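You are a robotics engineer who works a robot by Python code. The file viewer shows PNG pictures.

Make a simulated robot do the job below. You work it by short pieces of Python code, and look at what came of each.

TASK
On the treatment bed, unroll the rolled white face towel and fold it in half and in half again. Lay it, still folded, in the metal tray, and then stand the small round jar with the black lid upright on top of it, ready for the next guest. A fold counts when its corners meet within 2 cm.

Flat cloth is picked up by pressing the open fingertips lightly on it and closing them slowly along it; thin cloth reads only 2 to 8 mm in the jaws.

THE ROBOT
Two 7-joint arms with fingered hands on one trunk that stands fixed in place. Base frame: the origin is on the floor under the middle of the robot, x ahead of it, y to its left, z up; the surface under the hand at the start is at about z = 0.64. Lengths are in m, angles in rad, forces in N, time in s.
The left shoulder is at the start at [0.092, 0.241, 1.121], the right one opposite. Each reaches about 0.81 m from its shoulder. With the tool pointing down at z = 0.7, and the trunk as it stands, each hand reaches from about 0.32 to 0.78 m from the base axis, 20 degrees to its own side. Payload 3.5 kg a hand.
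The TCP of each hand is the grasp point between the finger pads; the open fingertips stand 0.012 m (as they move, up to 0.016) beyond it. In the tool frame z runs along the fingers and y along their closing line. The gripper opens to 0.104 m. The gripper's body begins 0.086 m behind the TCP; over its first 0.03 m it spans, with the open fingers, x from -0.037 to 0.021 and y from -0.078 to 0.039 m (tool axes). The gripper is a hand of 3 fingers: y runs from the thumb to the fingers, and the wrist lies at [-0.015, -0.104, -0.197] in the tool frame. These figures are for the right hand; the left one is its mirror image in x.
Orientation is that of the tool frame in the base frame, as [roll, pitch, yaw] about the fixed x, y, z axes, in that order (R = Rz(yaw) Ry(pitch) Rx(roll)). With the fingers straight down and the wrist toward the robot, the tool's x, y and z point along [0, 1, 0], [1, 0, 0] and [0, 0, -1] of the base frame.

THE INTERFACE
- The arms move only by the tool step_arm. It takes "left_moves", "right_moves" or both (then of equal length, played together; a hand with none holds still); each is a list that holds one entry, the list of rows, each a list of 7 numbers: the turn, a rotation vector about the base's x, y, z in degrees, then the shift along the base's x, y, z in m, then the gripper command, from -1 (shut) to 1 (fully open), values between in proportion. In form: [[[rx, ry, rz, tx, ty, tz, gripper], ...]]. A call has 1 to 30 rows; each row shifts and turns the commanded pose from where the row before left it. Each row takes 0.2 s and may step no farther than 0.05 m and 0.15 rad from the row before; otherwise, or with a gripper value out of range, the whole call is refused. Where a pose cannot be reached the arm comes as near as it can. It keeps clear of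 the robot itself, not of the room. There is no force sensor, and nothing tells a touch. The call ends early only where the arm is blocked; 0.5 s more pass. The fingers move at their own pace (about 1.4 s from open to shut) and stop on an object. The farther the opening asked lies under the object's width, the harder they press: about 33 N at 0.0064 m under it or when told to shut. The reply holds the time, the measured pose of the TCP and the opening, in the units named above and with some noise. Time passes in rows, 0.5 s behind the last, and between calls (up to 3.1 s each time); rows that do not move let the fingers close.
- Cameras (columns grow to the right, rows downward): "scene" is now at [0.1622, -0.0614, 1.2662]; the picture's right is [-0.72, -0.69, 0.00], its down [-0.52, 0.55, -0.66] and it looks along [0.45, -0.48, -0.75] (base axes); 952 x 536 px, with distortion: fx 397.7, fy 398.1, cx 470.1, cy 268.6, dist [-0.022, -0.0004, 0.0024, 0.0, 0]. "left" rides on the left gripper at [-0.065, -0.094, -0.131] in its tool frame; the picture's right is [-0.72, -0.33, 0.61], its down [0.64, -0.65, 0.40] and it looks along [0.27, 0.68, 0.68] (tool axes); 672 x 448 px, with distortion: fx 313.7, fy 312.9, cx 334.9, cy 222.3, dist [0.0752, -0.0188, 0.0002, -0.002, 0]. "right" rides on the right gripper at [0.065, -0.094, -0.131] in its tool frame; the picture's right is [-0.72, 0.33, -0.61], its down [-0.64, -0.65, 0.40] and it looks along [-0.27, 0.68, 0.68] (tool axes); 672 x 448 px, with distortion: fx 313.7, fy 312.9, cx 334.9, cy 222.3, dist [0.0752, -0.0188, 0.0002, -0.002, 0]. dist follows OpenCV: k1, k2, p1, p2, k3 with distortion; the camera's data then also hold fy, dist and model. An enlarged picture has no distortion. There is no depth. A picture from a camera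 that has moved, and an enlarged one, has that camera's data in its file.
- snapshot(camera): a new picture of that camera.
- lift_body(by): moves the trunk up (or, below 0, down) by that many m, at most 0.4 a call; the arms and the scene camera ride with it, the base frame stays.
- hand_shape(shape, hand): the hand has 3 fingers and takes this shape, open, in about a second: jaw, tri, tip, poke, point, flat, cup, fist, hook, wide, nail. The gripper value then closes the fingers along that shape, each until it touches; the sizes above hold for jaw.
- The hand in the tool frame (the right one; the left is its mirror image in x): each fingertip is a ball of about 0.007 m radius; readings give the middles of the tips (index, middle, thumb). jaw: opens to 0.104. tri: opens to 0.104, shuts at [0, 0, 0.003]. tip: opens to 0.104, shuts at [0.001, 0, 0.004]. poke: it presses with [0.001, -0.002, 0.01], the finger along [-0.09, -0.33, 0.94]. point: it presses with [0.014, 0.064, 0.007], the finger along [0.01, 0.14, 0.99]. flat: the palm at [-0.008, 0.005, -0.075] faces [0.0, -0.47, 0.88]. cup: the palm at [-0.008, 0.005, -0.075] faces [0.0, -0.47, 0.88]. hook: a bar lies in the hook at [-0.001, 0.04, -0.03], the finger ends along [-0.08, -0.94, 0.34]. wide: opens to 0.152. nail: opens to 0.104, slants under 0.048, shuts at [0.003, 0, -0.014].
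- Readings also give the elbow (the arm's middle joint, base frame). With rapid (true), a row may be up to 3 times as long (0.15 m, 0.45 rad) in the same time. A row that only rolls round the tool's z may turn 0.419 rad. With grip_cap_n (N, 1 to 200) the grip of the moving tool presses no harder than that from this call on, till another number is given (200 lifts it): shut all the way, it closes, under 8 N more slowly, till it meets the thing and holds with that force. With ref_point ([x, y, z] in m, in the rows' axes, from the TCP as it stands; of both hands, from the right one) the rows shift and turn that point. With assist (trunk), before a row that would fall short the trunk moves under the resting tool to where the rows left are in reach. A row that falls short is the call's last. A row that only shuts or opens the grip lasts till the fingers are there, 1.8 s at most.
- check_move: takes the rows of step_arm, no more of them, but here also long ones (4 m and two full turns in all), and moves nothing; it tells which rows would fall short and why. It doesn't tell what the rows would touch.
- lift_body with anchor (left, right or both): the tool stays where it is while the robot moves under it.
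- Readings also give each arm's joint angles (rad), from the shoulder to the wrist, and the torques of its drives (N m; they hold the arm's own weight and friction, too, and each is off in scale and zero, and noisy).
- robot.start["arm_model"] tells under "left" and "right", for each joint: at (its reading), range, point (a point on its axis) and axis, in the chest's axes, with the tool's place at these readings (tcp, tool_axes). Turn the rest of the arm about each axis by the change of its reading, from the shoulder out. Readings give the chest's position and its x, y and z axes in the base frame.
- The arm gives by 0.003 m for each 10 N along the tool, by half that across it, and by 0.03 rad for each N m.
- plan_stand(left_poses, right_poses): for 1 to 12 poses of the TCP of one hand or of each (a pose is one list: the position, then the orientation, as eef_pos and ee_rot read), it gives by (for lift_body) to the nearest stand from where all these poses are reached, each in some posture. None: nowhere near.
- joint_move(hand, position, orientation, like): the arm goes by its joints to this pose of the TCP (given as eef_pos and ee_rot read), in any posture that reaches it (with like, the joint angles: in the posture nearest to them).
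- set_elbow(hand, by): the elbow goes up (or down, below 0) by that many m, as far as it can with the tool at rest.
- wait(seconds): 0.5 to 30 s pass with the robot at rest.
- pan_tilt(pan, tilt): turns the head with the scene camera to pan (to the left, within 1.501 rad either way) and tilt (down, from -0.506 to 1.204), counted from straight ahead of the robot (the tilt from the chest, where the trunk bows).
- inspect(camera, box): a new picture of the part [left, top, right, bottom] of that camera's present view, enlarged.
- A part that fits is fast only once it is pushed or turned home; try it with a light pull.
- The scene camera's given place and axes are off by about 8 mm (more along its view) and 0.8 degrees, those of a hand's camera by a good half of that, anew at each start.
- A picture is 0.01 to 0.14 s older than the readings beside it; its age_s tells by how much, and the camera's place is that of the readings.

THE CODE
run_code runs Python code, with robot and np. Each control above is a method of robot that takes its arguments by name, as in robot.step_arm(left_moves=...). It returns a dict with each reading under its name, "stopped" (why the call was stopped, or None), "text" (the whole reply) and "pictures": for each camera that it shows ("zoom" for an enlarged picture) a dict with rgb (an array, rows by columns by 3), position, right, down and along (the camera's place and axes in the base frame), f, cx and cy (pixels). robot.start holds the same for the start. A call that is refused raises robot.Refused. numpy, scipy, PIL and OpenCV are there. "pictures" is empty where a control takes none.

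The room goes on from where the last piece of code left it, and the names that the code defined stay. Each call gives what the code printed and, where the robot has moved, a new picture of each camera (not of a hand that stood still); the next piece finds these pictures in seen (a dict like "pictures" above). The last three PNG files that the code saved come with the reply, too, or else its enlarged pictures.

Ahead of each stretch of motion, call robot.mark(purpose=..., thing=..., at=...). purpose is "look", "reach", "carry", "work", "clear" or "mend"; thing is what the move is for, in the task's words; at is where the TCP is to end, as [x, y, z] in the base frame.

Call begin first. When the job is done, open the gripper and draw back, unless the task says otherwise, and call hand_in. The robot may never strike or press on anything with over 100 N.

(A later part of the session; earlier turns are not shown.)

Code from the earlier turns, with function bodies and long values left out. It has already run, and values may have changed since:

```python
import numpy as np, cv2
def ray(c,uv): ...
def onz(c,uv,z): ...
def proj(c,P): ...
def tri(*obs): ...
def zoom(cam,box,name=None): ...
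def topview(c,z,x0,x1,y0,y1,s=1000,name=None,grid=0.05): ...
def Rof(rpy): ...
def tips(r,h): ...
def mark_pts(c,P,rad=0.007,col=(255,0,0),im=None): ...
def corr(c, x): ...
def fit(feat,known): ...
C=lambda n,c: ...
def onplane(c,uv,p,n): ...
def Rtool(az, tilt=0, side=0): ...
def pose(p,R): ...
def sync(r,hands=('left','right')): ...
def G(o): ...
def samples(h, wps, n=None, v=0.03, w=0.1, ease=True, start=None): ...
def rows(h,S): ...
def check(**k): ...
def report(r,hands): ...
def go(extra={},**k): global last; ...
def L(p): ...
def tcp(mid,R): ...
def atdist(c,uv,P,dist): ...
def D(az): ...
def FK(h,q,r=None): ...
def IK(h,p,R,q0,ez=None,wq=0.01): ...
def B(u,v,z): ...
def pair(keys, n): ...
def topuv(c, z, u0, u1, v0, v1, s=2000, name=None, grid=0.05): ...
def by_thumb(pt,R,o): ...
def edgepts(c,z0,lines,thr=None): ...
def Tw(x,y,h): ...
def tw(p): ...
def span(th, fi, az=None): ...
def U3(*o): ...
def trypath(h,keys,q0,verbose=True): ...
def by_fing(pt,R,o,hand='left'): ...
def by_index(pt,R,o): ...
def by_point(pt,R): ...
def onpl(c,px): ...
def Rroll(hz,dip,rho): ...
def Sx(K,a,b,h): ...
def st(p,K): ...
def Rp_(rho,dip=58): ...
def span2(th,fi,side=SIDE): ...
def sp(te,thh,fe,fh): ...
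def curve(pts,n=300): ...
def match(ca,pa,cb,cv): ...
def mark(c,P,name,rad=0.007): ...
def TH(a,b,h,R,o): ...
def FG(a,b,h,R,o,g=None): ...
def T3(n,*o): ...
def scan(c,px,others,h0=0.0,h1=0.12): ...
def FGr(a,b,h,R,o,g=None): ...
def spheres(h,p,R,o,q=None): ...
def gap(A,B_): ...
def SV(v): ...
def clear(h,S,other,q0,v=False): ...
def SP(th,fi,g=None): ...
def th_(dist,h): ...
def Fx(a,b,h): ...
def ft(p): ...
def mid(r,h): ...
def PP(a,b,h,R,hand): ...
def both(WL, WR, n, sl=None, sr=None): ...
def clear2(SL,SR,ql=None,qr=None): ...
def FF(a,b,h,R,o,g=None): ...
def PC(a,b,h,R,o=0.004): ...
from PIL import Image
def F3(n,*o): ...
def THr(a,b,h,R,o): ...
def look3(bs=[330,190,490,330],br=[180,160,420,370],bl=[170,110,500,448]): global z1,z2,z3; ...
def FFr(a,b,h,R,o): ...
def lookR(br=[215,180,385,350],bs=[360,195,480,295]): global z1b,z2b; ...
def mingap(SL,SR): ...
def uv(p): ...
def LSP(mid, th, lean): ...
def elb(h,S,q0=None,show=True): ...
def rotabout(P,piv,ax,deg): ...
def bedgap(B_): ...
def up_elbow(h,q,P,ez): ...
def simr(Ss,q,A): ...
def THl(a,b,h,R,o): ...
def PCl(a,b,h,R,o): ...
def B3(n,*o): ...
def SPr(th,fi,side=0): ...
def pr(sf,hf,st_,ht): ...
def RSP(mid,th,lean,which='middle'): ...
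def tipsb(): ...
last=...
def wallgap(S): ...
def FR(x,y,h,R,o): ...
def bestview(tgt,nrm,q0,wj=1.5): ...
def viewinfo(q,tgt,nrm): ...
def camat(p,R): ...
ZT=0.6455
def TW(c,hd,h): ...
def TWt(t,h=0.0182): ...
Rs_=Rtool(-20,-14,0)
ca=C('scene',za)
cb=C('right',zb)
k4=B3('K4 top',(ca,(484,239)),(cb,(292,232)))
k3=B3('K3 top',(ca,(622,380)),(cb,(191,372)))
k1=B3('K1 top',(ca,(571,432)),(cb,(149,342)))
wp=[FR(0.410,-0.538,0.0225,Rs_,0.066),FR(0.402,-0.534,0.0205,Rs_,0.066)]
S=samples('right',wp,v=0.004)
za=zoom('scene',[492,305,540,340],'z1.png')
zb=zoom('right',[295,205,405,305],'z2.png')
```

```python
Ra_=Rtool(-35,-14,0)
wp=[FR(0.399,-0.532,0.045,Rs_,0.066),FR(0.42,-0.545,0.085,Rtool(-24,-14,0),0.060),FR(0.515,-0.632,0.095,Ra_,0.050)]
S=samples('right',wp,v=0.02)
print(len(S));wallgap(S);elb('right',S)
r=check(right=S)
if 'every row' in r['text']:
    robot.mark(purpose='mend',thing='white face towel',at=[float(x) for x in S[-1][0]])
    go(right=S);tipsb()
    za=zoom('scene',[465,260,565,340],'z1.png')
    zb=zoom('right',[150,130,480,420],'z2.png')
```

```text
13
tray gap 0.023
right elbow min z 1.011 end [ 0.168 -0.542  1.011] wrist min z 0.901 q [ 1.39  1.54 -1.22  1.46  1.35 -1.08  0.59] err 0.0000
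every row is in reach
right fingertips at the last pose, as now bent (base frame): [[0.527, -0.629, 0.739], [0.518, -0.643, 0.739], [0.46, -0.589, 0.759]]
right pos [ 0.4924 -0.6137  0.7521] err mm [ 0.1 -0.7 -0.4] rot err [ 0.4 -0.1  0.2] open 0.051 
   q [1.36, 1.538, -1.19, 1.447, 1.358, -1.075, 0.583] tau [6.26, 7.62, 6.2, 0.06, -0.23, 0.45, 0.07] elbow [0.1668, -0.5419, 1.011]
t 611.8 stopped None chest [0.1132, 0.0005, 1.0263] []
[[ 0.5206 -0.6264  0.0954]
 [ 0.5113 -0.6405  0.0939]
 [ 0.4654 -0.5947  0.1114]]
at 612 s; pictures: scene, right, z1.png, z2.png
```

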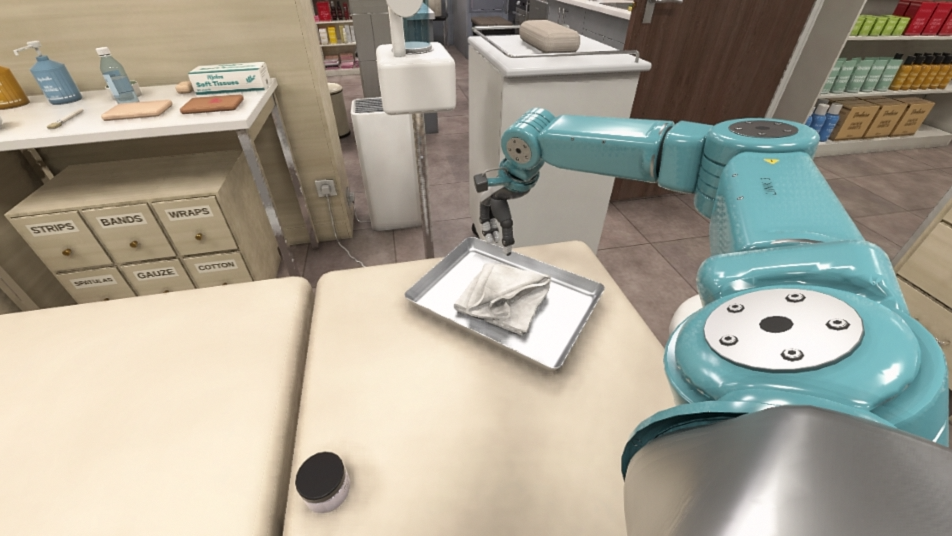

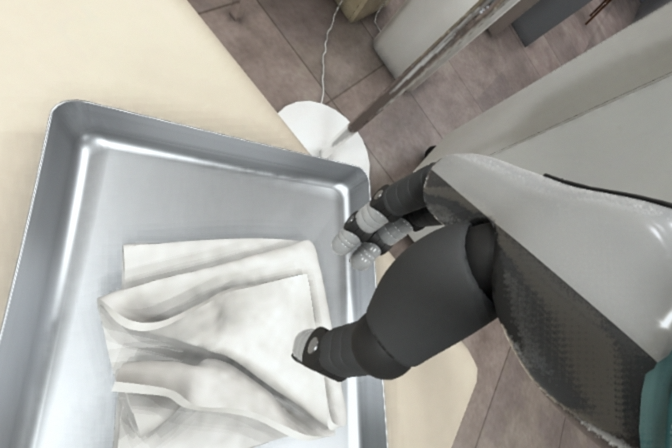

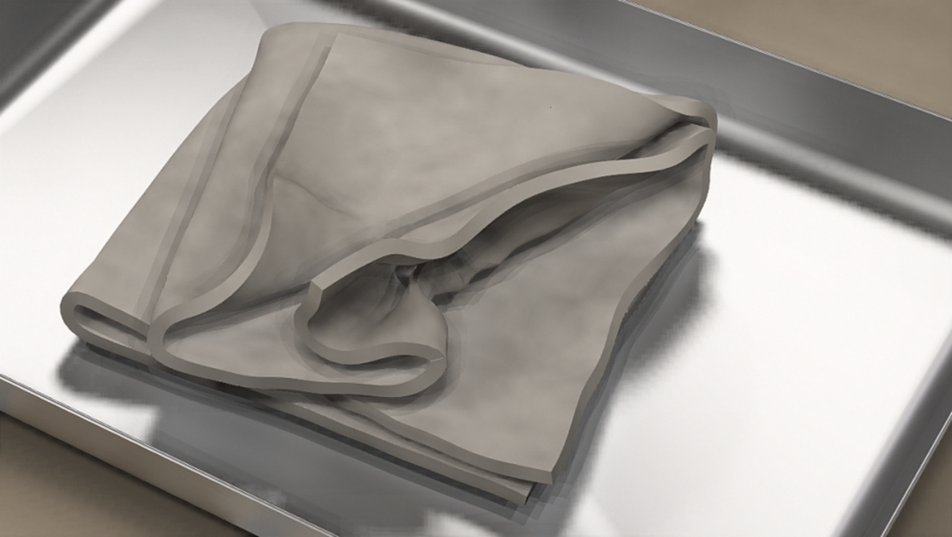

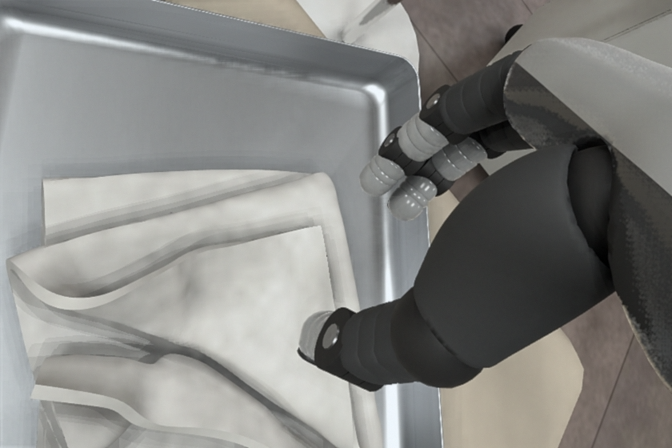

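```python
zk=zoom('scene',[492,288,528,322],'z1.png')
a=np.array(Image.open('z1.png')).astype(float);a=np.clip((a-30)/(170-30),0,1)**0.7*255
Image.fromarray(a.astype(np.uint8)).save('z1.png')
zk2=zoom('right',[90,330,300,448],'z2.png')
```

```text
at 612 s; pictures: z1.png, z2.png
```

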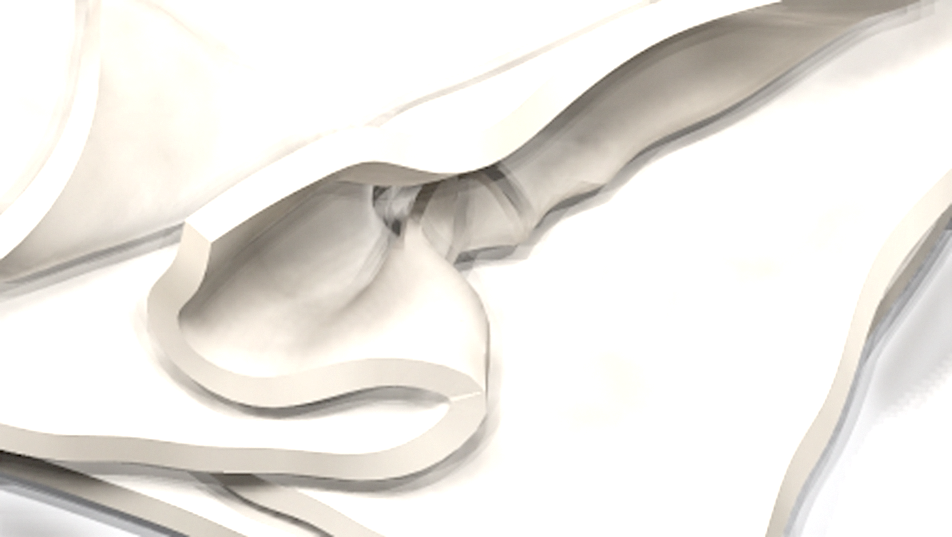

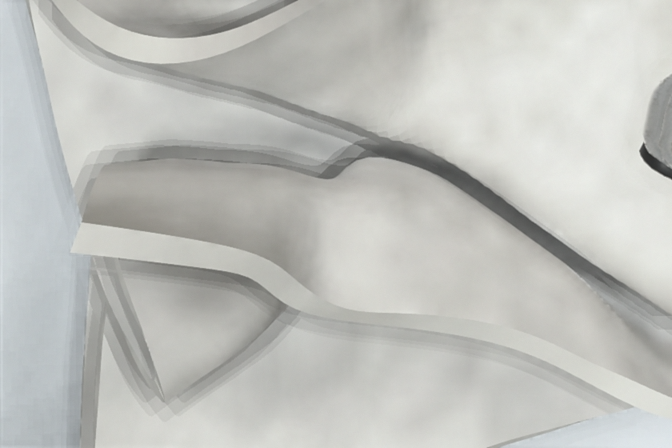

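```python
ca=C('scene',za);cb=C('right',zb)
k2=B3('K2 tip',(ca,(335,37)),(cb,(322,227)))
k4=B3('K4 tip',(ca,(312,281)),(cb,(37,385)))
uf=B3('Uflap',(ca,(150,335)),(cb,(8,260)))
ul=B3('Ulow',(ca,(63,305)),(cb,(43,180)))
cc=B3('closed',(ca,(265,32)),(cb,(330,175)))
zc=zoom('right',[255,225,365,325],'z2.png')
zd=zoom('scene',[470,255,510,285],'z1.png')
```

```text
K2 tip [ 0.5092 -0.6281  0.6824] [0.0016, 0.0016]
K4 tip [ 0.4519 -0.5168  0.6995] [0.0006, 0.0006]
Uflap [ 0.4932 -0.5012  0.6697] [0.0003, 0.0003]
Ulow [ 0.5274 -0.5081  0.6571] [0.0004, 0.0004]
closed [ 0.5423 -0.6439  0.6594] [0.0025, 0.0025]
at 612 s; pictures: z2.png, z1.png
```

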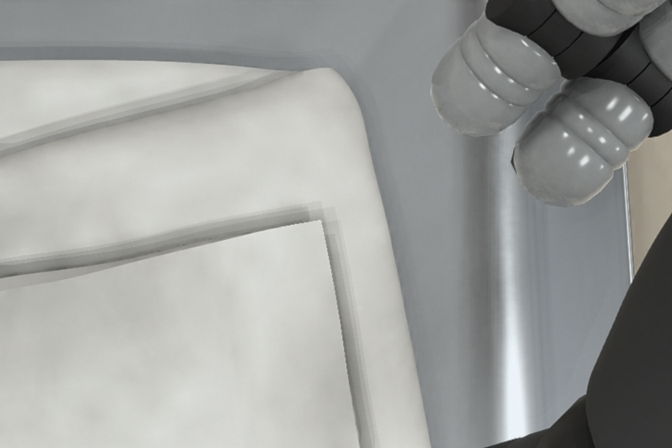

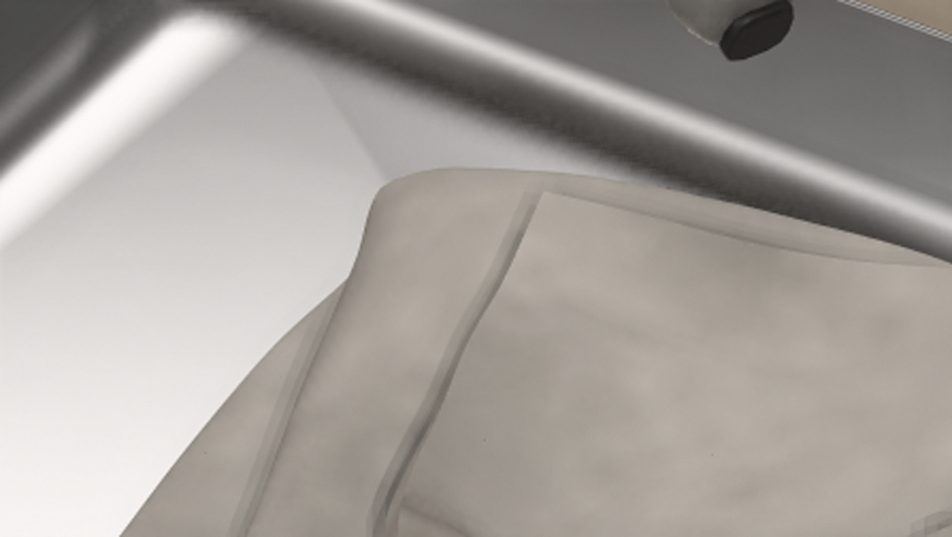

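```python
import linecache, re
ks=sorted([k for k in linecache.cache if re.fullmatch(r'code\d+',k)],key=lambda s:int(s[4:]))
print(len(ks), ks[:3], ks[-3:])
src={int(k[4:]):''.join(linecache.cache[k][2]) for k in ks}
for i,s in src.items():
    m=re.findall(r"mark\(purpose='(\w+)',thing='([^']*)'",s);c=re.findall(r"grip_cap_n=([\d.]+)",s)
    if m: print(i,[a for a,b in m],c,'LR' if ('left=' in s and 'right=' in s) else ('L' if 'left=' in s else 'R'),end=' | ')
```

```text
415 ['code0', 'code1', 'code2'] ['code412', 'code413', 'code414']
11 ['reach', 'look'] [] R | 13 ['reach'] [] LR | 18 ['reach'] [] L | 19 ['reach'] ['20'] L | 20 ['work'] [] L | 21 ['work'] [] L | 25 ['work'] [] L | 28 ['work'] [] L | 29 ['look', 'reach'] [] LR | 32 ['look', 'reach'] [] LR | 34 ['reach'] [] R | 35 ['work'] ['20'] R | 38 ['mend'] [] LR | 40 ['reach'] ['12'] LR | 41 ['work'] [] LR | 42 ['work'] [] LR | 44 ['work'] [] LR | 47 ['clear'] [] LR | 50 ['work'] [] L | 53 ['reach'] [] LR | 55 ['reach'] ['12'] LR | 57 ['work'] [] LR | 59 ['work'] [] LR | 62 ['work'] [] LR | 63 ['work'] [] L | 64 ['mend'] [] L | 66 ['mend'] [] LR | 67 ['mend'] [] L | 68 ['mend'] [] L | 70 ['mend'] [] LR | 71 ['mend'] ['12'] L | 72 ['mend'] [] LR | 73 ['mend'] [] LR | 74 ['mend'] [] L | 75 ['mend'] [] LR | 76 ['mend'] [] LR | 78 ['mend'] [] L | 87 ['work'] ['12'] L | 89 ['reach', 'work'] [] LR | 92 ['reach'] [] L | 94 ['work'] [] L | 96 ['work'] [] LR | 97 ['work'] ['5'] R | 98 ['work'] [] R | 99 ['clear'] [] LR | 106 ['mend'] ['5'] LR | 109 ['mend'] [] R | 111 ['mend'] [] L | 112 ['mend'] [] LR | 114 ['mend'] [] R | 116 ['mend'] [] L | 120 ['mend'] [] LR | 122 ['mend'] [] L | 123 ['mend'] ['10'] L | 124 ['mend'] [] LR | 128 ['mend'] [] R | 130 ['mend'] [] LR | 131 ['mend'] [] R | 132 ['mend'] [] R | 133 ['mend']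 [] R | 134 ['mend'] ['10'] R | 136 ['work'] [] LR | 138 ['clear'] [] LR | 142 ['mend'] [] L | 143 ['mend'] ['6'] L | 144 ['mend'] [] L | 146 ['clear'] [] L | 150 ['reach'] ['12'] LR | 152 ['reach'] [] L | 153 ['reach'] ['10'] L | 155 ['work'] [] L | 158 ['work'] [] L | 159 ['mend'] [] L | 163 ['mend'] [] L | 172 ['mend'] [] L | 175 ['mend'] [] L | 178 ['mend'] ['8'] L | 182 ['mend'] [] L | 183 ['mend'] [] L | 186 ['mend'] [] L | 190 ['mend'] [] L | 191 ['mend'] ['8'] L | 194 ['mend'] [] L | 199 ['mend'] [] L | 202 ['mend'] [] R | 203 ['mend'] [] R | 206 ['mend'] [] LR | 208 ['mend'] [] L | 214 ['mend'] [] L | 219 ['mend'] [] L | 225 ['mend'] [] L | 228 ['mend'] [] L | 233 ['work'] ['9'] LR | 235 ['work'] [] LR | 240 ['mend'] [] L | 245 ['work'] [] LR | 247 ['work'] [] L | 253 ['work'] [] LR | 256 ['work'] [] L | 259 ['work'] [] R | 261 ['reach'] [] R | 265 ['reach'] [] R | 267 ['reach'] [] R | 270 ['reach'] [] R | 271 ['work'] ['9'] R | 273 ['work'] [] L | 274 ['work'] [] R | 278 ['work'] [] R | 279 ['work'] [] R | 281 ['work'] [] R | 282 ['work'] [] LR | 285 ['reach'] [] L | 288 ['reach'] [] R | 290 ['mend'] ['10'] LR | 291 ['mend'] [] LR | 292 ['mend'] [] R | 294 ['mend'] ['12'] R | 295 ['mend'] ['9'] LR | 297 ['clear'] [] R | 300 ['work'] [] LR | 302 ['mend'] [] R | 304 ['work'] [] LR | 306 ['clear'] [] LR | 308 ['reach'] [] LR | 310 ['work'] ['8'] R | 311 ['work'] [] L | 313 ['reach'] [] L | 314 ['work'] [] LR | 315 ['clear'] [] LR | 322 ['mend'] [] LR | 323 ['mend'] [] L | 327 ['reach'] [] LR | 331 ['mend', 'reach'] [] LR | 332 ['work'] [] L | 335 ['work'] [] L | 342 ['reach'] [] R | 344 ['work'] [] L | 347 ['mend'] [] LR | 349 ['reach'] ['6'] L | 350 ['work'] [] L | 352 ['reach'] [] R | 354 ['reach'] [] LR | 357 ['clear'] [] L | 358 ['carry'] [] R | 361 ['carry']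 [] R | 367 ['clear'] [] R | 368 ['look'] [] R | 370 ['mend'] [] R | 378 ['mend'] [] R | 385 ['look'] ['8'] R | 388 ['mend'] [] R | 391 ['clear'] [] R | 394 ['look'] [] R | 397 ['mend'] [] R | 400 ['clear'] [] R | 402 ['mend'] [] R | 407 ['mend'] [] R | 410 ['mend'] [] R | 411 ['mend'] [] R |
at 612 s; pictures: none, as the robot has not moved
```

```python
from PIL import ImageDraw
names=['c_','a2','c2','a2_','s2','l2','ss','a3','kl','r2','l3','b2','b2_','c2_','zl2','zs2','zk1','zA','zu','zKa','zKb','z2f','z1c','z2c']
def th(n,w=400,h=290):
    v=globals()[n];im=Image.fromarray(v['rgb']) if 'rgb' in v else Image.new('RGB',(w,h));im.thumbnail((w,h));c=Image.new('RGB',(w,h));c.paste(im,(0,0));ImageDraw.Draw(c).text((3,3),n,fill=(255,0,0));return c
for j in range(2):
    M=Image.new('RGB',(1600,870))
    for i,n in enumerate(names[j*12:(j+1)*12]): M.paste(th(n),((i%4)*400,(i//4)*290))
    M.save('m%d.png'%j)
```

```text
at 612 s; pictures: m0.png, m1.png
```

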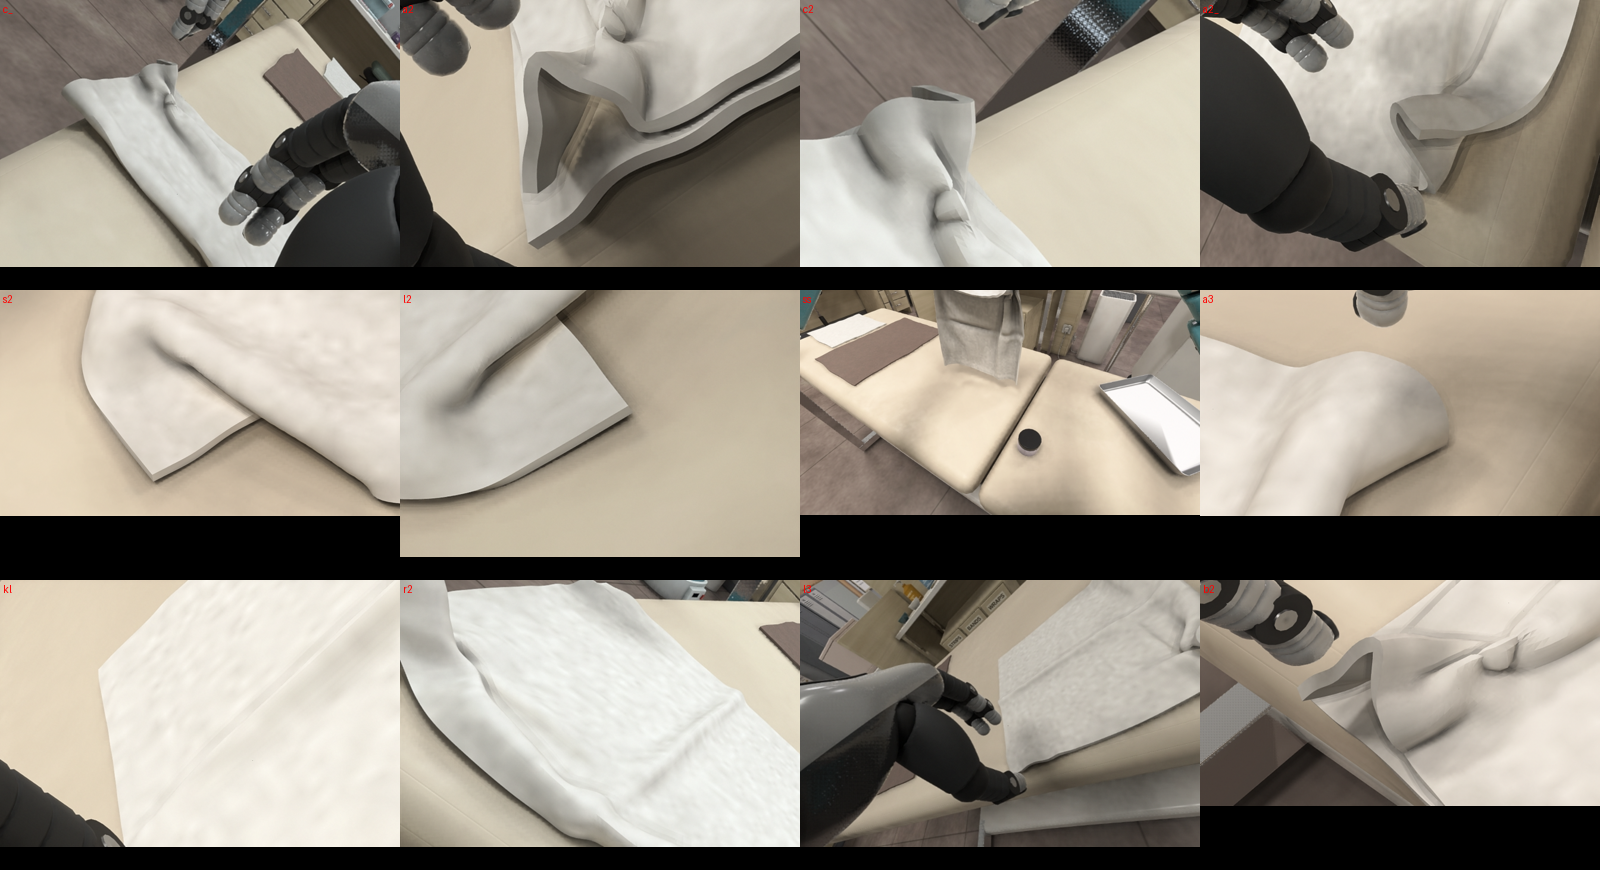

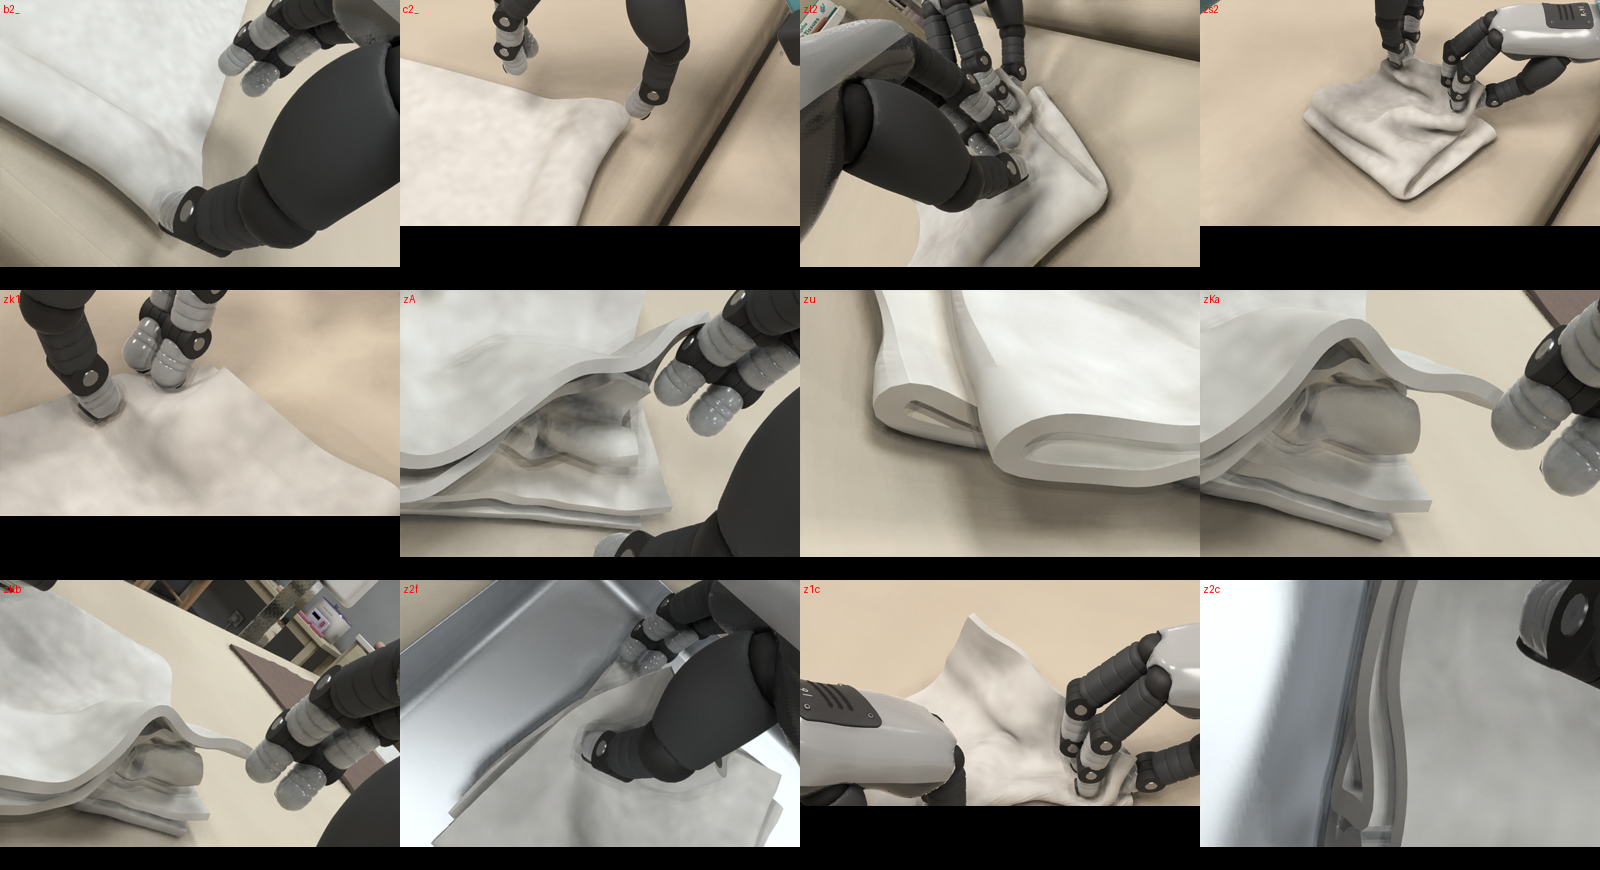

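```python
for i,s in src.items():
    m=re.findall(r"mark\(purpose='(\w+)',thing='([^']*)'",s)
    if m and i<405: print(i,'; '.join(a[0]+':'+b.replace('white face towel','T') for a,b in m))
```

```text
11 r:rolled T; l:rolled T
13 r:rolled T
18 r:rolled T
19 r:rolled T
20 w:unroll the T
21 w:unroll the T
25 w:unroll the T
28 w:unroll the T
29 l:T; r:corner of the T
32 l:T; r:corner of the T
34 r:corner of the T
35 w:spread out the T
38 m:two corners of the T
40 r:two corners of the T
41 w:spread out the T
42 w:spread out the T
44 w:spread out the T
47 c:T
50 w:smooth the T flat
53 r:right corners of the T
55 r:right corners of the T
57 w:fold the T in half
59 w:fold the T in half
62 w:smooth the folded edge of the T
63 w:smooth the folded edge of the T
64 m:near corner of the T
66 m:near corner of the T
67 m:near corner of the T
68 m:near corner of the T
70 m:near corner of the T
71 m:near corner of the T
72 m:near corner of the T
73 m:near corner of the T
74 m:near corner of the T
75 m:near corner of the T
76 m:near corner of the T
78 m:near corner of the T
87 w:T: press the raised corner flat
89 r:T: hold it down near the crease; w:T: stroke the top corner out onto the bottom corner
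92 r:T: top corner
94 w:T: slide the top corner out onto the bottom corner
96 w:T: nudge the top layer out so that the corners meet
97 w:T: pinch the ridge of the top layer
98 w:T: lift the top layer clear of the bottom one
99 c:T
106 m:T: shift the crease so that the near corners meet
109 m:T: open the layers at the near end
111 m:T: pin the bottom layer inside the crease
112 m:T: lay the top layer farther out
114 m:T: free the tucked corner
116 m:T: turn the corner flap outward
120 m:T: hanging corner
122 m:T: hanging corner
123 m:T: pinch the hanging corner
124 m:T: spread the top layer by its corner
128 m:T: far top corner
130 m:T: slide it within reach
131 m:T: far top corner
132 m:T: straighten the strip
133 m:T: pinch the far top corner
134 m:T: lift the far top corner
136 w:fold the T in half: lay the top corners on the bottom ones
138 c:T
142 m:T: bring the bottom corner in to the top one
143 m:T: pleat the bottom corner
144 m:T: pleat the bottom corner
146 c:T
150 r:near end of the T
152 r:near end of the T
153 r:near end of the T
155 w:fold the T in half again
158 w:fold the T in half again
159 m:T: turned-back corner
163 m:T: turned-back corner
172 m:turned-back corner of the towel
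175 m:turned-back corner of the towel
178 m:turned-back corner of the towel
182 m:turned-back corner of the towel
183 m:turned-back corner of the towel
186 m:turned-back corner of the towel
190 m:turned-back corner of the towel
191 m:turned-back corner of the towel
194 m:skewed flap of the towel
199 m:turned-back corner of the towel
202 m:crease corner of the towel flap
203 m:crease corner of the towel flap
206 m:pleated far edge of the towel flap
208 m:turned-back corner of the towel
214 m:turned-back corner of the towel
219 m:turned-back corner of the towel
225 m:turned-back corner of the towel
228 m:turned-back corner of the towel
233 w:second fold of the towel
235 w:second fold of the towel
240 m:crease of the second fold
245 w:face towel: roll the second crease back to the middle
247 w:face towel: roll the second crease back to the middle
253 w:face towel: roll the second crease back to the middle
256 w:face towel: roll the closed end of the second crease back
259 w:face towel: smooth the flap down on the lower half
261 r:face towel: raised open corner
265 r:face towel: inner corner with the snag
267 r:face towel: inner corner with the snag
270 r:face towel: inner corner with the snag
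271 w:face towel: unfold the inner corner
273 w:face towel: hold the far edge down
274 w:face towel: stretch the snag out of the inner corner
278 w:face towel: lay the inner corner on the lower ones
279 w:face towel: lay the inner corner on the lower ones
281 w:face towel: smooth the top corner down
282 w:face towel: smooth the top corner down
285 r:face towel: closed side of the flap
288 r:face towel: snagged open corner
290 m:face towel: pull the snag out of the inner corner
291 m:face towel: pull the snag out of the inner corner
292 m:face towel: pull the snag out of the inner corner
294 m:face towel: pull the snag out of the inner corner
295 m:face towel: ease the pull on the inner corner
297 c:face towel: open corner
300 w:face towel: bring the second fold\
302 m:face towel: re-set the pin on the lower half only
304 w:face towel: bring the second fold\
306 c:face towel
308 r:face towel: inner corner with the snag
310 w:face towel: draw the inner corner up to the others
311 w:face towel: draw the outer layer back over the inner one
313 r:face towel: outer crease at the open end
314 w:face towel: draw the top layer back to the inner corner
315 c:face towel
322 m:T
323 m:T
327 r:T
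331 m:T; r:T
332 w:T
335 w:T
342 r:T
344 w:T
347 m:T
349 r:T
350 w:T
352 r:T
354 r:T
357 c:T
358 c:T
361 c:T
367 c:T
368 l:T
370 m:T
378 m:T
385 l:T
388 m:T
391 c:T
394 l:T
397 m:T
400 c:T
402 m:T
at 612 s; pictures: none, as the robot has not moved
```

```python
for i in range(284,298): print('#---',i);print(src[i].strip()[:1000])
```

```text
#--- 284
F3('K2',(zk,(385,370)),(zk1,(502,173)))
F3('K3?',(zk,(420,340)),(zk1,(502,173)))
F3('arch',(zk,(270,68)),(zk1,(532,186)))
for nm,px in [('K4',(330,318)),('K3',(420,342)),('K1',(362,382)),('K2',(385,370))]:
    print(nm,[ft(onz(zk,px,ZB+h)) for h in (0.003,0.008,0.013,0.018,0.025)])
cv_=curve([(0,215),(80,200),(170,110),(250,62),(300,75),(322,130),(325,230),(365,310),(397,365)])
for px in [(540,190),(600,240),(680,310),(760,372),(860,425)]:
    a=scan(zk1,px,[(zk,cv_)],0.0,0.08);print(px,ft(a[0]),a[1])
#--- 285
WL=[FF(0.128,-0.018,0.048,Rk2,0.016),FF(0.122,-0.024,0.085,Rtool(-56,-2,0),0.022),FF(0.06,-0.085,0.075,Rtool(-60,4,0),0.035),FF(0.026,-0.092,0.045,Re_,0.04)]
SL=samples('left',WL,n=14)
robot.mark(purpose='reach',thing='face towel: closed side of the flap',at=list(map(float,SL[-1][0])))
clear2(SL,[CMD['right']]*len(SL))
r=check(left=SL)
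if 'every row' in r['text']:
    r=go(left=SL);print([ft(t) for t in tips(last,'left')]);lookR([190,110,330,250],[330,180,490,330]);z3=C('left',zoom('left',[60,110,500,448],'l.png'))
#--- 286
F3('K2',(z2b,(494,246)),(z1b,(488,66)))
for nm,px in [('K4',(392,223)),('bulge',(393,268)),('K3',(419,345)),('K1',(372,379))]:
    print(nm,[ft(onz(z2b,px,ZB+h)) for h in (0.003,0.01,0.015,0.02,0.025,0.03,0.035)])
zu=C('right',zoom('right',[0,120,170,240],'r2.png'))
F3('Uflap',(z1b,(706,262)),(zu,(330,290)),(z3,(388,80)))
F3('Ulow',(z1b,(690,322)),(zu,(130,200)),(z3,(423,92)))
#--- 287
Ra=Rtool(-64,0,0);Rg=Rtool(84,33,0)
WL=[FF(0.030,-0.06,0.052,Rtool(-63,3,0),0.025),FF(0.034,-0.022,0.042,Ra,0.012),FF(0.034,-0.017,0.028,Ra,0.011),FF(0.034,-0.017,0.012,Ra,0.011)]
WR=[THr(0.092,0.06,0.026,Rtool(77,29,0),0.058),THr(0.096,0.03,0.024,Rtool(81,33,0),0.068),THr(0.099,0.006,0.023,Rg,0.068),THr(0.102,-0.007,0.023,Rg,0.06)]
SL,SR=both(WL,WR,14)
clear2(SL,SR)
print([ft(p+R@np.array([-0.0025,(g+1)*0.026+0.007,0.004])) for p,R,g in SR[::2]+[SR[-1]]])
r=check(left=SL,right=SR)
#--- 288
WR=[THr(0.092,0.06,0.026,Rtool(77,29,0),0.058),THr(0.096,0.03,0.024,Rtool(81,34,0),0.068),THr(0.099,0.006,0.023,Rtool(86,34,0),0.066),THr(0.102,-0.008,0.0225,Rtool(86,34,0),0.046)]
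SR=samples('right',WR,n=12)
robot.mark(purpose='reach',thing='face towel: snagged open corner',at=list(map(float,SR[-1][0])))
clear2([CMD['left']]*len(SR),SR)
r=check(right=SR)
if 'every row' in r['text']:
    r=go(right=SR);lookR([200,190,400,370],[340,170,490,290])
#--- 289
for nm,P in [('K4',[(0.1392,-0.0433,0.025),(0.1302,-0.0347,0.03),(0.1212,-0.0262,0.035),(0.1122,-0.0177,0.04)]),('bulge',[(0.1374,-0.0307,0.02),(0.1289,-0.0232,0.025),(0.1205,-0.0156,0.03)])]:
    print(nm,np.round(proj(z2b,np.array([Fx(*p) for p in P]))).tolist())
Rg=Rtool(86,34,0);Ra=Rtool(-64,3,2)
WR=[THr(0.104,-0.016,0.0225,Rg,0.034),THr(0.106,-0.023,0.022,Rg,0.020),(PP(0.111,-0.031,0.027,Rg,'right')[0],Rg,G(0.010))]
SR=samples('right',WR,n=8);SR+=[(SR[-1][0],Rg,-1.0)]*8
WL=[FF(0.027,-0.06,0.052,Rtool(-63,4,1),0.025),FF(0.028,-0.024,0.042,Ra,0.012),FF(0.028,-0.018,0.028,Ra,0.011),FF(0.028,-0.018,0.0105,Ra,0.011)]
SL=samples('left',WL,n=16)
clear2(SL,SR)
r=check(left=SL,right=SR)
#--- 290
robot.mark(purpose='mend',thing='face towel: pull the snag out of the inner corner',at=list(map(float,SR[-1][0])))
r=go(left=SL,right=SR,extra=dict(grip_cap_n=10));print([ft(t) for t in tips(last,'left')],last['right_fingertips']);lookR([200,190,400,370],[330,190,490,330])
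#--- 291
SR=samples('right',[PP(0.129,-0.031,0.028,Rtool(80,33,0),'right')],n=8)
SL=samples('left',[FF(0.027,-0.018,0.0075,Ra,0.011)],n=4);SL+=[SL[-1]]*4
robot.mark(purpose='mend',thing='face towel: pull the snag out of the inner corner',at=list(map(float,SR[-1][0])))
clear2(SL,SR)
r=check(left=SL,right=SR)
if 'every row' in r['text']:
    r=go(left=SL,right=SR);print([ft(t) for t in tips(last,'left')],last['right_fingertips']);lookR([220,220,400,380],[330,190,490,330]);z3=C('left',zoom('left',[120,200,420,448],'l.png'))
#--- 292
SR=samples('right',[PP(0.138,-0.031,0.028,Rtool(78,33,0),'right')],n=6)
robot.mark(purpose='mend',thing='face towel: pull the snag out of the inner corner',at=list(map(float,SR[-1][0])))
r=check(right=SR)
if 'every row' in r['text']:
    r=go(right=SR);print([ft(t) for t in tips(last,'left')],last['right_fingertips'],last['left_joint torques']);lookR([220,220,400,380],[330,190,490,330]);z3=C('left',zoom('left',[120,200,420,448],'l.png'))
#--- 293
zk=C('right',zoom('right',[235,280,345,365],'r0.png'))
mark(zk,[Fx(0.085,-0.03,0.018),Fx(0.08,-0.03,0.025)],'r.png',0.005)
zs_=C('scene',zoom('scene',[385,215,445,265],'s.png'))
#--- 294
SR=samples('right',[PP(0.145,-0.031,0.028,Rtool(77,33,0),'right')],n=5)
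robot.mark(purpose='mend',thing='face towel: pull the snag out of the inner corner',at=list(map(float,SR[-1][0])))
r=check(right=SR)
if 'every row' in r['text']:
    r=go(right=SR,extra=dict(grip_cap_n=12));print([ft(t) for t in tips(last,'left')],last['right_fingertips'],last['left_joint torques']);lookR([220,220,400,380],[330,190,490,330]);z3=C('left',zoom('left',[120,200,420,448],'l.png'))
#--- 295
SR=samples('right',[PP(0.121,-0.031,0.030,Rtool(82,33,0),'right')],n=6)
SL=[CMD['left']]*5+samples('left',[FF(0.027,-0.020,0.030,Ra,0.013),FF(0.026,-0.05,0.052,Rtool(-63,4,1),0.025),FF(0.026,-0.092,0.045,Re_,0.04)],n=10)
SR+=[SR[-1]]*(len(SL)-len(SR))
robot.mark(purpose='mend',thing='face towel: ease the pull on the inner corner',at=list(map(float,SR[-1][0])))
clear2(SL,SR)
r=check(left=SL,right=SR)
if 'every row' in r['text']:
    r=go(left=SL,right=SR,extra=dict(grip_cap_n=9));print([ft(t) for t in tips(last,'left')],last['right_fingertips']);lookR([220,220,380,380],[330,180,490,330])
#--- 296
zk=C('right',zoom('right',[265,250,355,340],'r0.png'))
im=zk['rgb'].astype(float).mean(2);lo,hi=np.percentile(im,[15,85]);Image.fromarray(np.clip((im-lo)/(hi-lo)*255,0,255).astype(np.uint8)).resize((1008,672),Image.BICUBIC).save('r.png')
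zr=C('right',seen['right']);zl=C('left',seen['left'])
F3('Uflap',(z1b,(700,255)),(zr,(70,378)),(zl,(325,173)))
F3('Ulow',(z1b,(678,325)),(zl,(351,184)))
F3('closed',(z1b,(405,490)),(zl,(414,308)))
print('K3',ft(onz(z2b,(470,340),ZB+0.015)),'K1',ft(onz(z2b,(418,383),ZB+0.003)))
#--- 297
Rg2=Rtool(82,33,0)
SR=samples('right',[(CMD['right'][0],Rg2,G(0.008)),THr(0.111,-0.018,0.025,Rg2,0.030),THr(0.103,0.004,0.026,Rg2,0.060),THr(0.085,0.04,0.032,Rtool(80,32,0),0.066),THr(0.07,0.066,0.036,Rtool(78,28,0),0.055)],n=14)
robot.mark(purpose='clear',thing='face towel: open corner',at=list(map(float,SR[-1][0])))
clear2([CMD['left']]*len(SR),SR)
print([ft(p+R@np.array([-0.0025,(g+1)*0.026+0.007,0.004])) for p,R,g in SR[::2]+[SR[-1]]])
r=check(right=SR)
if 'every row' in r['text']:
    r=go(right=SR);lookR([225,130,385,290],[330,180,490,330]);zr=C('right',seen['right'])
at 612 s; pictures: none, as the robot has not moved
```

```python
zkc=C('scene',zk);zk2c=C('right',zk2)
cv_=curve([(185,225),(280,165),(370,128),(440,125),(490,120),(540,80),(650,5)])
for px in [(82,224),(160,232),(240,248),(290,282),(330,305),(420,315),(500,325)]:
    a=scan(zk2c,px,[(zkc,cv_)],0.0,0.08);print(px,np.round(a[0]-[0,0,ZT],4),a[1])
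for nm,px in [('nub',(398,208)),('notch',(455,262)),('hairpin',(484,398)),('2nd bend',(152,305))]:
    print(nm,[np.round(onz(zkc,px,ZT+h)[:2],4).tolist() for h in (0.01,0.02,0.03,0.04)])
```

```text
(82, 224) [ 0.4516 -0.5167  0.0547] 0.0001
(160, 232) [ 0.4491 -0.5274  0.0542] 0.0001
(240, 248) [ 0.445  -0.5392  0.0527] 0.0001
(290, 282) [ 0.4387 -0.5474  0.0522] 0.0001
(330, 305) [ 0.4338 -0.5543  0.0502] 0.0
(420, 315) [ 0.4299 -0.5694  0.0502] 0.0001
(500, 325) [ 0.4262 -0.5837  0.0507] 0.0001
nub [[0.4535, -0.5736], [0.4488, -0.5641], [0.4441, -0.5547], [0.4394, -0.5453]]
notch [[0.4425, -0.5689], [0.438, -0.5595], [0.4335, -0.5502], [0.429, -0.5409]]
hairpin [[0.4277, -0.5496], [0.4234, -0.5407], [0.4192, -0.5317], [0.415, -0.5227]]
2nd bend [[0.4708, -0.5409], [0.4658, -0.5321], [0.4607, -0.5233], [0.4557, -0.5145]]
at 612 s; pictures: none, as the robot has not moved
```

```python
Rk=Rtool(-28,27,0);Mk=np.array([0.443,-0.551,ZT+0.040]);pk=Mk-0.0035*Rk[:,2]
wp=[(pk-0.06*Rk[:,2]+[0.012,-0.008,0.008],Rtool(-29,20,0),G(0.03)),(pk-0.030*Rk[:,2],Rk,G(0.024))]
S=samples('right',wp,v=0.02,w=0.09)
print(len(S));wallgap(S);ez,_=elb('right',S)
r=check(right=S)
if 'every row' in r['text'] and ez>0.78:
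    robot.mark(purpose='mend',thing='white face towel: snagged corner',at=[float(x) for x in pk])
    go(right=S);tipsb()
    za=C('scene',zoom('scene',[480,270,545,330],'z1.png'))
    zb=C('right',zoom('right',[250,170,430,340]));T_=tips(last,'right')
    im=mark_pts(zb,T_,col=(0,200,0));im=mark_pts(zb,T_+0.03*Rk[:,2],im=im);Image.fromarray(mark_pts(zb,Mk,rad=0.002,im=im,col=(0,0,255))).save('z2.png')
```

```text
11
tray gap 0.058
right elbow min z 1.016 end [ 0.053 -0.532  1.02 ] wrist min z 0.844 q [ 1.69  1.91 -2.14  2.19 -0.42 -0.78  2.04] err 0.0000
every row is in reach
right fingertips at the last pose, as now bent (base frame): [[0.46, -0.552, 0.726], [0.452, -0.568, 0.727], [0.404, -0.53, 0.697]]
right pos [ 0.4301 -0.5438  0.7148] err mm [ 0.5  0.1 -0.5] rot err [ 0.2 -0.3 -0. ] open 0.0244 
   q [1.62, 1.887, -2.1, 2.182, -0.445, -0.794, 2.094] tau [1.47, 2.34, 5.14, 0.86, -0.37, -0.38, 0.04] elbow [0.0583, -0.5357, 1.0236]
t 614.5 stopped None chest [0.112, -0.0005, 1.0272] []
[[ 0.449  -0.5471  0.0736]
 [ 0.4432 -0.5624  0.0748]
 [ 0.416  -0.5372  0.0579]]
at 615 s; pictures: scene, right, z1.png, z2.png
```

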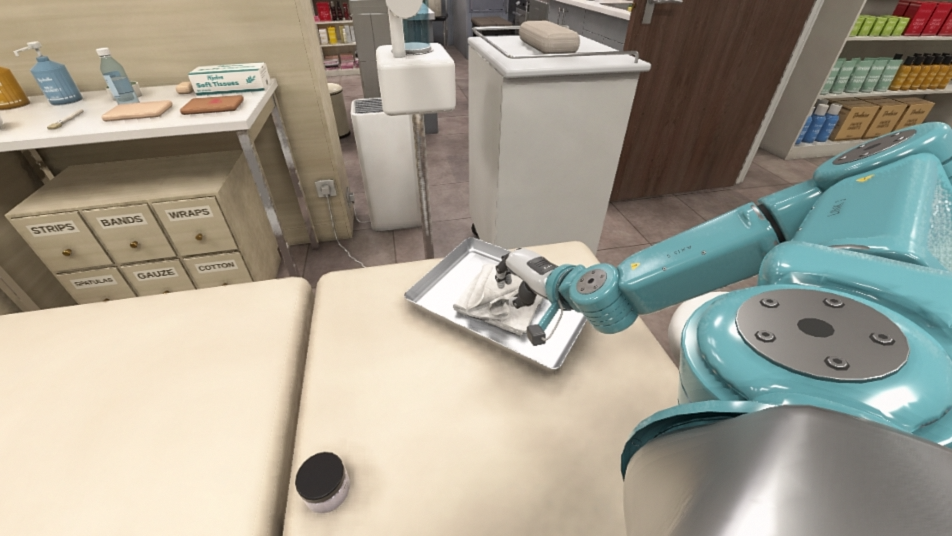

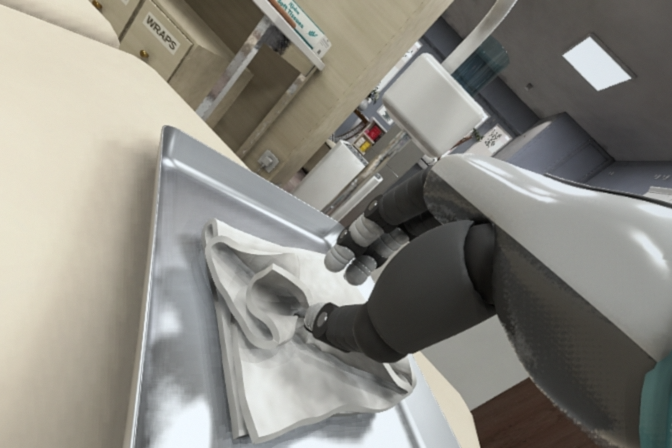

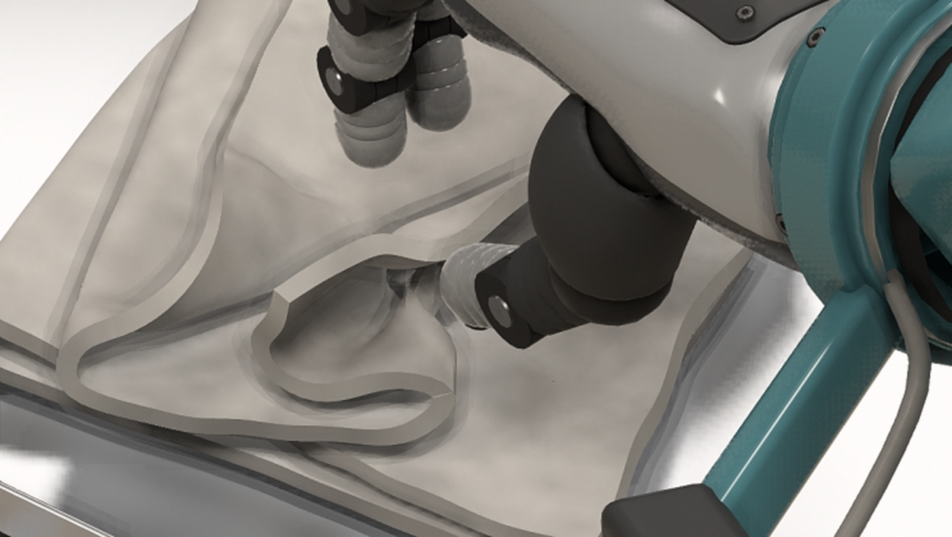

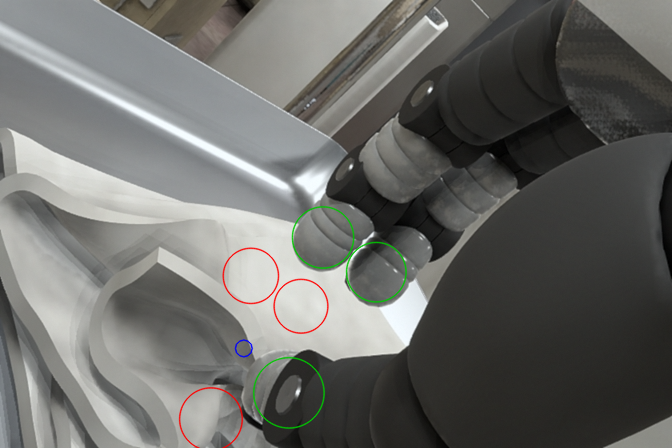

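```python
zk2=C('right',zoom('right',[240,255,345,355]))
a=zk2['rgb'].astype(float);a=np.clip((a-35)/(200-35),0,1)**0.75*255
Image.fromarray(a.astype(np.uint8)).resize((1008,672),Image.BICUBIC).save('z2.png')
print(zk2['rgb'].shape)
```

```text
(448, 672, 3)
at 615 s; pictures: z2.png
```

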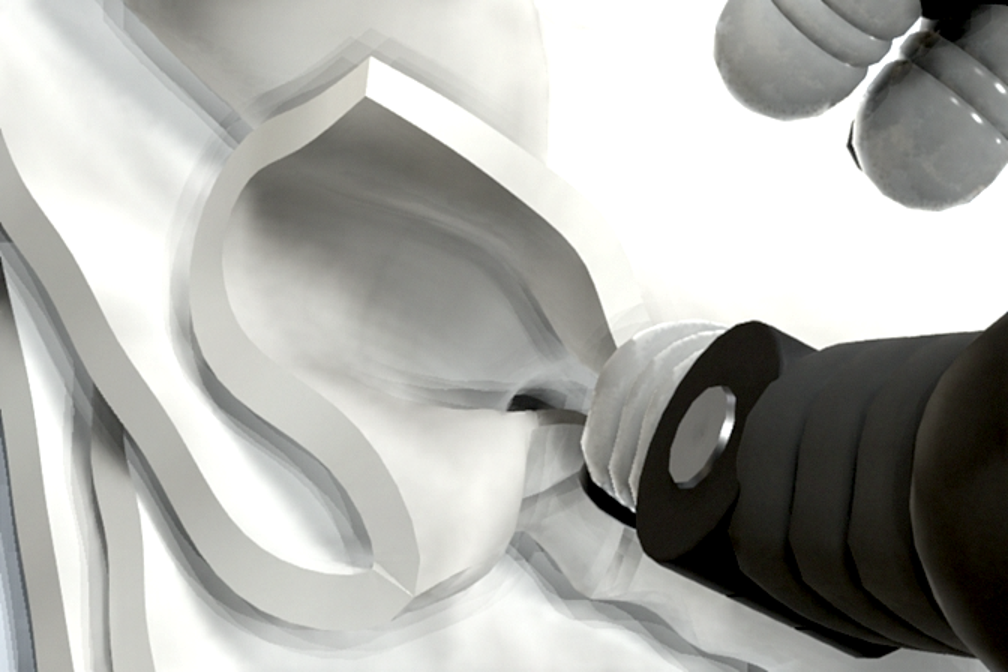

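```python
kn=B3('knot',(za,(399,292)),(zk2,(525/1.5,403/1.5)))
tp=B3('tip',(za,(282,295)),(zk2,(368/1.5,77/1.5)))
hp=B3('hairpin',(za,(443,394)),(zk2,(395/1.5,580/1.5)))
cv_=curve([(282,295),(330,262),(375,245),(410,250),(445,252)])
for px in [(460,135),(550,200),(595,260),(620,320)]:
    a=scan(zk2,np.array(px)/1.5,[(za,cv_)],0.0,0.08);print(px,np.round(a[0]-[0,0,ZT],4),a[1],'to knot',np.linalg.norm(a[0]-kn).round(4),'to tip',np.linalg.norm(a[0]-tp).round(4),np.round(Rk.T@(a[0]-pk),4))
print('knot in tool',Rk.T@(kn-pk),'tip',Rk.T@(tp-pk),np.linalg.norm(kn-tp))
```

```text
knot [ 0.4458 -0.5578  0.6696] [0.0004, 0.0004]
tip [ 0.4529 -0.5198  0.6949] [0.0002, 0.0002]
hairpin [ 0.4242 -0.5372  0.6685] [0.0, 0.0]
(460, 135) [ 0.4513 -0.5305  0.0482] 0.0001 to knot 0.0368 to tip 0.0109 [ 0.0219  0.0017 -0.0049]
(550, 200) [ 0.4477 -0.5408  0.0477] 0.0 to knot 0.0291 to tip 0.0217 [ 0.0112  0.0029 -0.0037]
(595, 260) [ 0.4443 -0.5472  0.0457] 0.0001 to knot 0.0241 to tip 0.029 [ 0.0039  0.002  -0.0019]
(620, 320) [ 0.441  -0.5521  0.0427] 0.0 to knot 0.02 to tip 0.0351 [-0.0019  0.0001  0.0005]
knot in tool [-0.0047 -0.0022  0.0202] tip [ 0.0322 -0.001  -0.0075] 0.046189174810728977
at 615 s; pictures: none, as the robot has not moved
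```

```python
Mk2=pk+Rk@np.array([0.007,0.0015,0.0115]);Rk2=Rtool(-28,21,0);pk2=tcp(Mk2,Rk2);print(Mk2-[0,0,ZT])
wp=[(pk2-0.018*Rk2[:,2],Rk2,G(0.017)),(pk2,Rk2,G(0.013))]
S=samples('right',wp,v=0.007)
print(len(S));ez,_=elb('right',S)
robot.mark(purpose='mend',thing='white face towel: snagged corner',at=[float(x) for x in pk2])
go(right=S,extra=dict(grip_cap_n=6));tipsb()
za=C('scene',zoom('scene',[485,280,535,325],'z1.png'))
zb=C('right',zoom('right',[260,215,390,345],'z2.png'))
```

```text
[ 0.4507 -0.5472  0.0336]
8
right elbow min z 1.017 end [ 0.096 -0.542  1.017] wrist min z 0.829 q [ 1.59  1.76 -2.06  2.06 -0.28 -0.74  2.03] err 0.0000
right pos [ 0.4506 -0.5463  0.6819] err mm [ 1.   0.3 -0.4] rot err [-0.2 -0.4 -0. ] open 0.0143 
   q [1.585, 1.758, -2.063, 2.061, -0.295, -0.75, 2.051] tau [2.9, 3.31, 5.2, 0.63, -0.41, -0.39, 0.01] elbow [0.0978, -0.5416, 1.0166]
t 616.7 stopped None chest [0.112, -0.0005, 1.0272] []
[[ 0.462  -0.5459  0.0368]
 [ 0.4585 -0.5634  0.039 ]
 [ 0.4408 -0.5414  0.0301]]
at 617 s; pictures: scene, right, z1.png, z2.png
```

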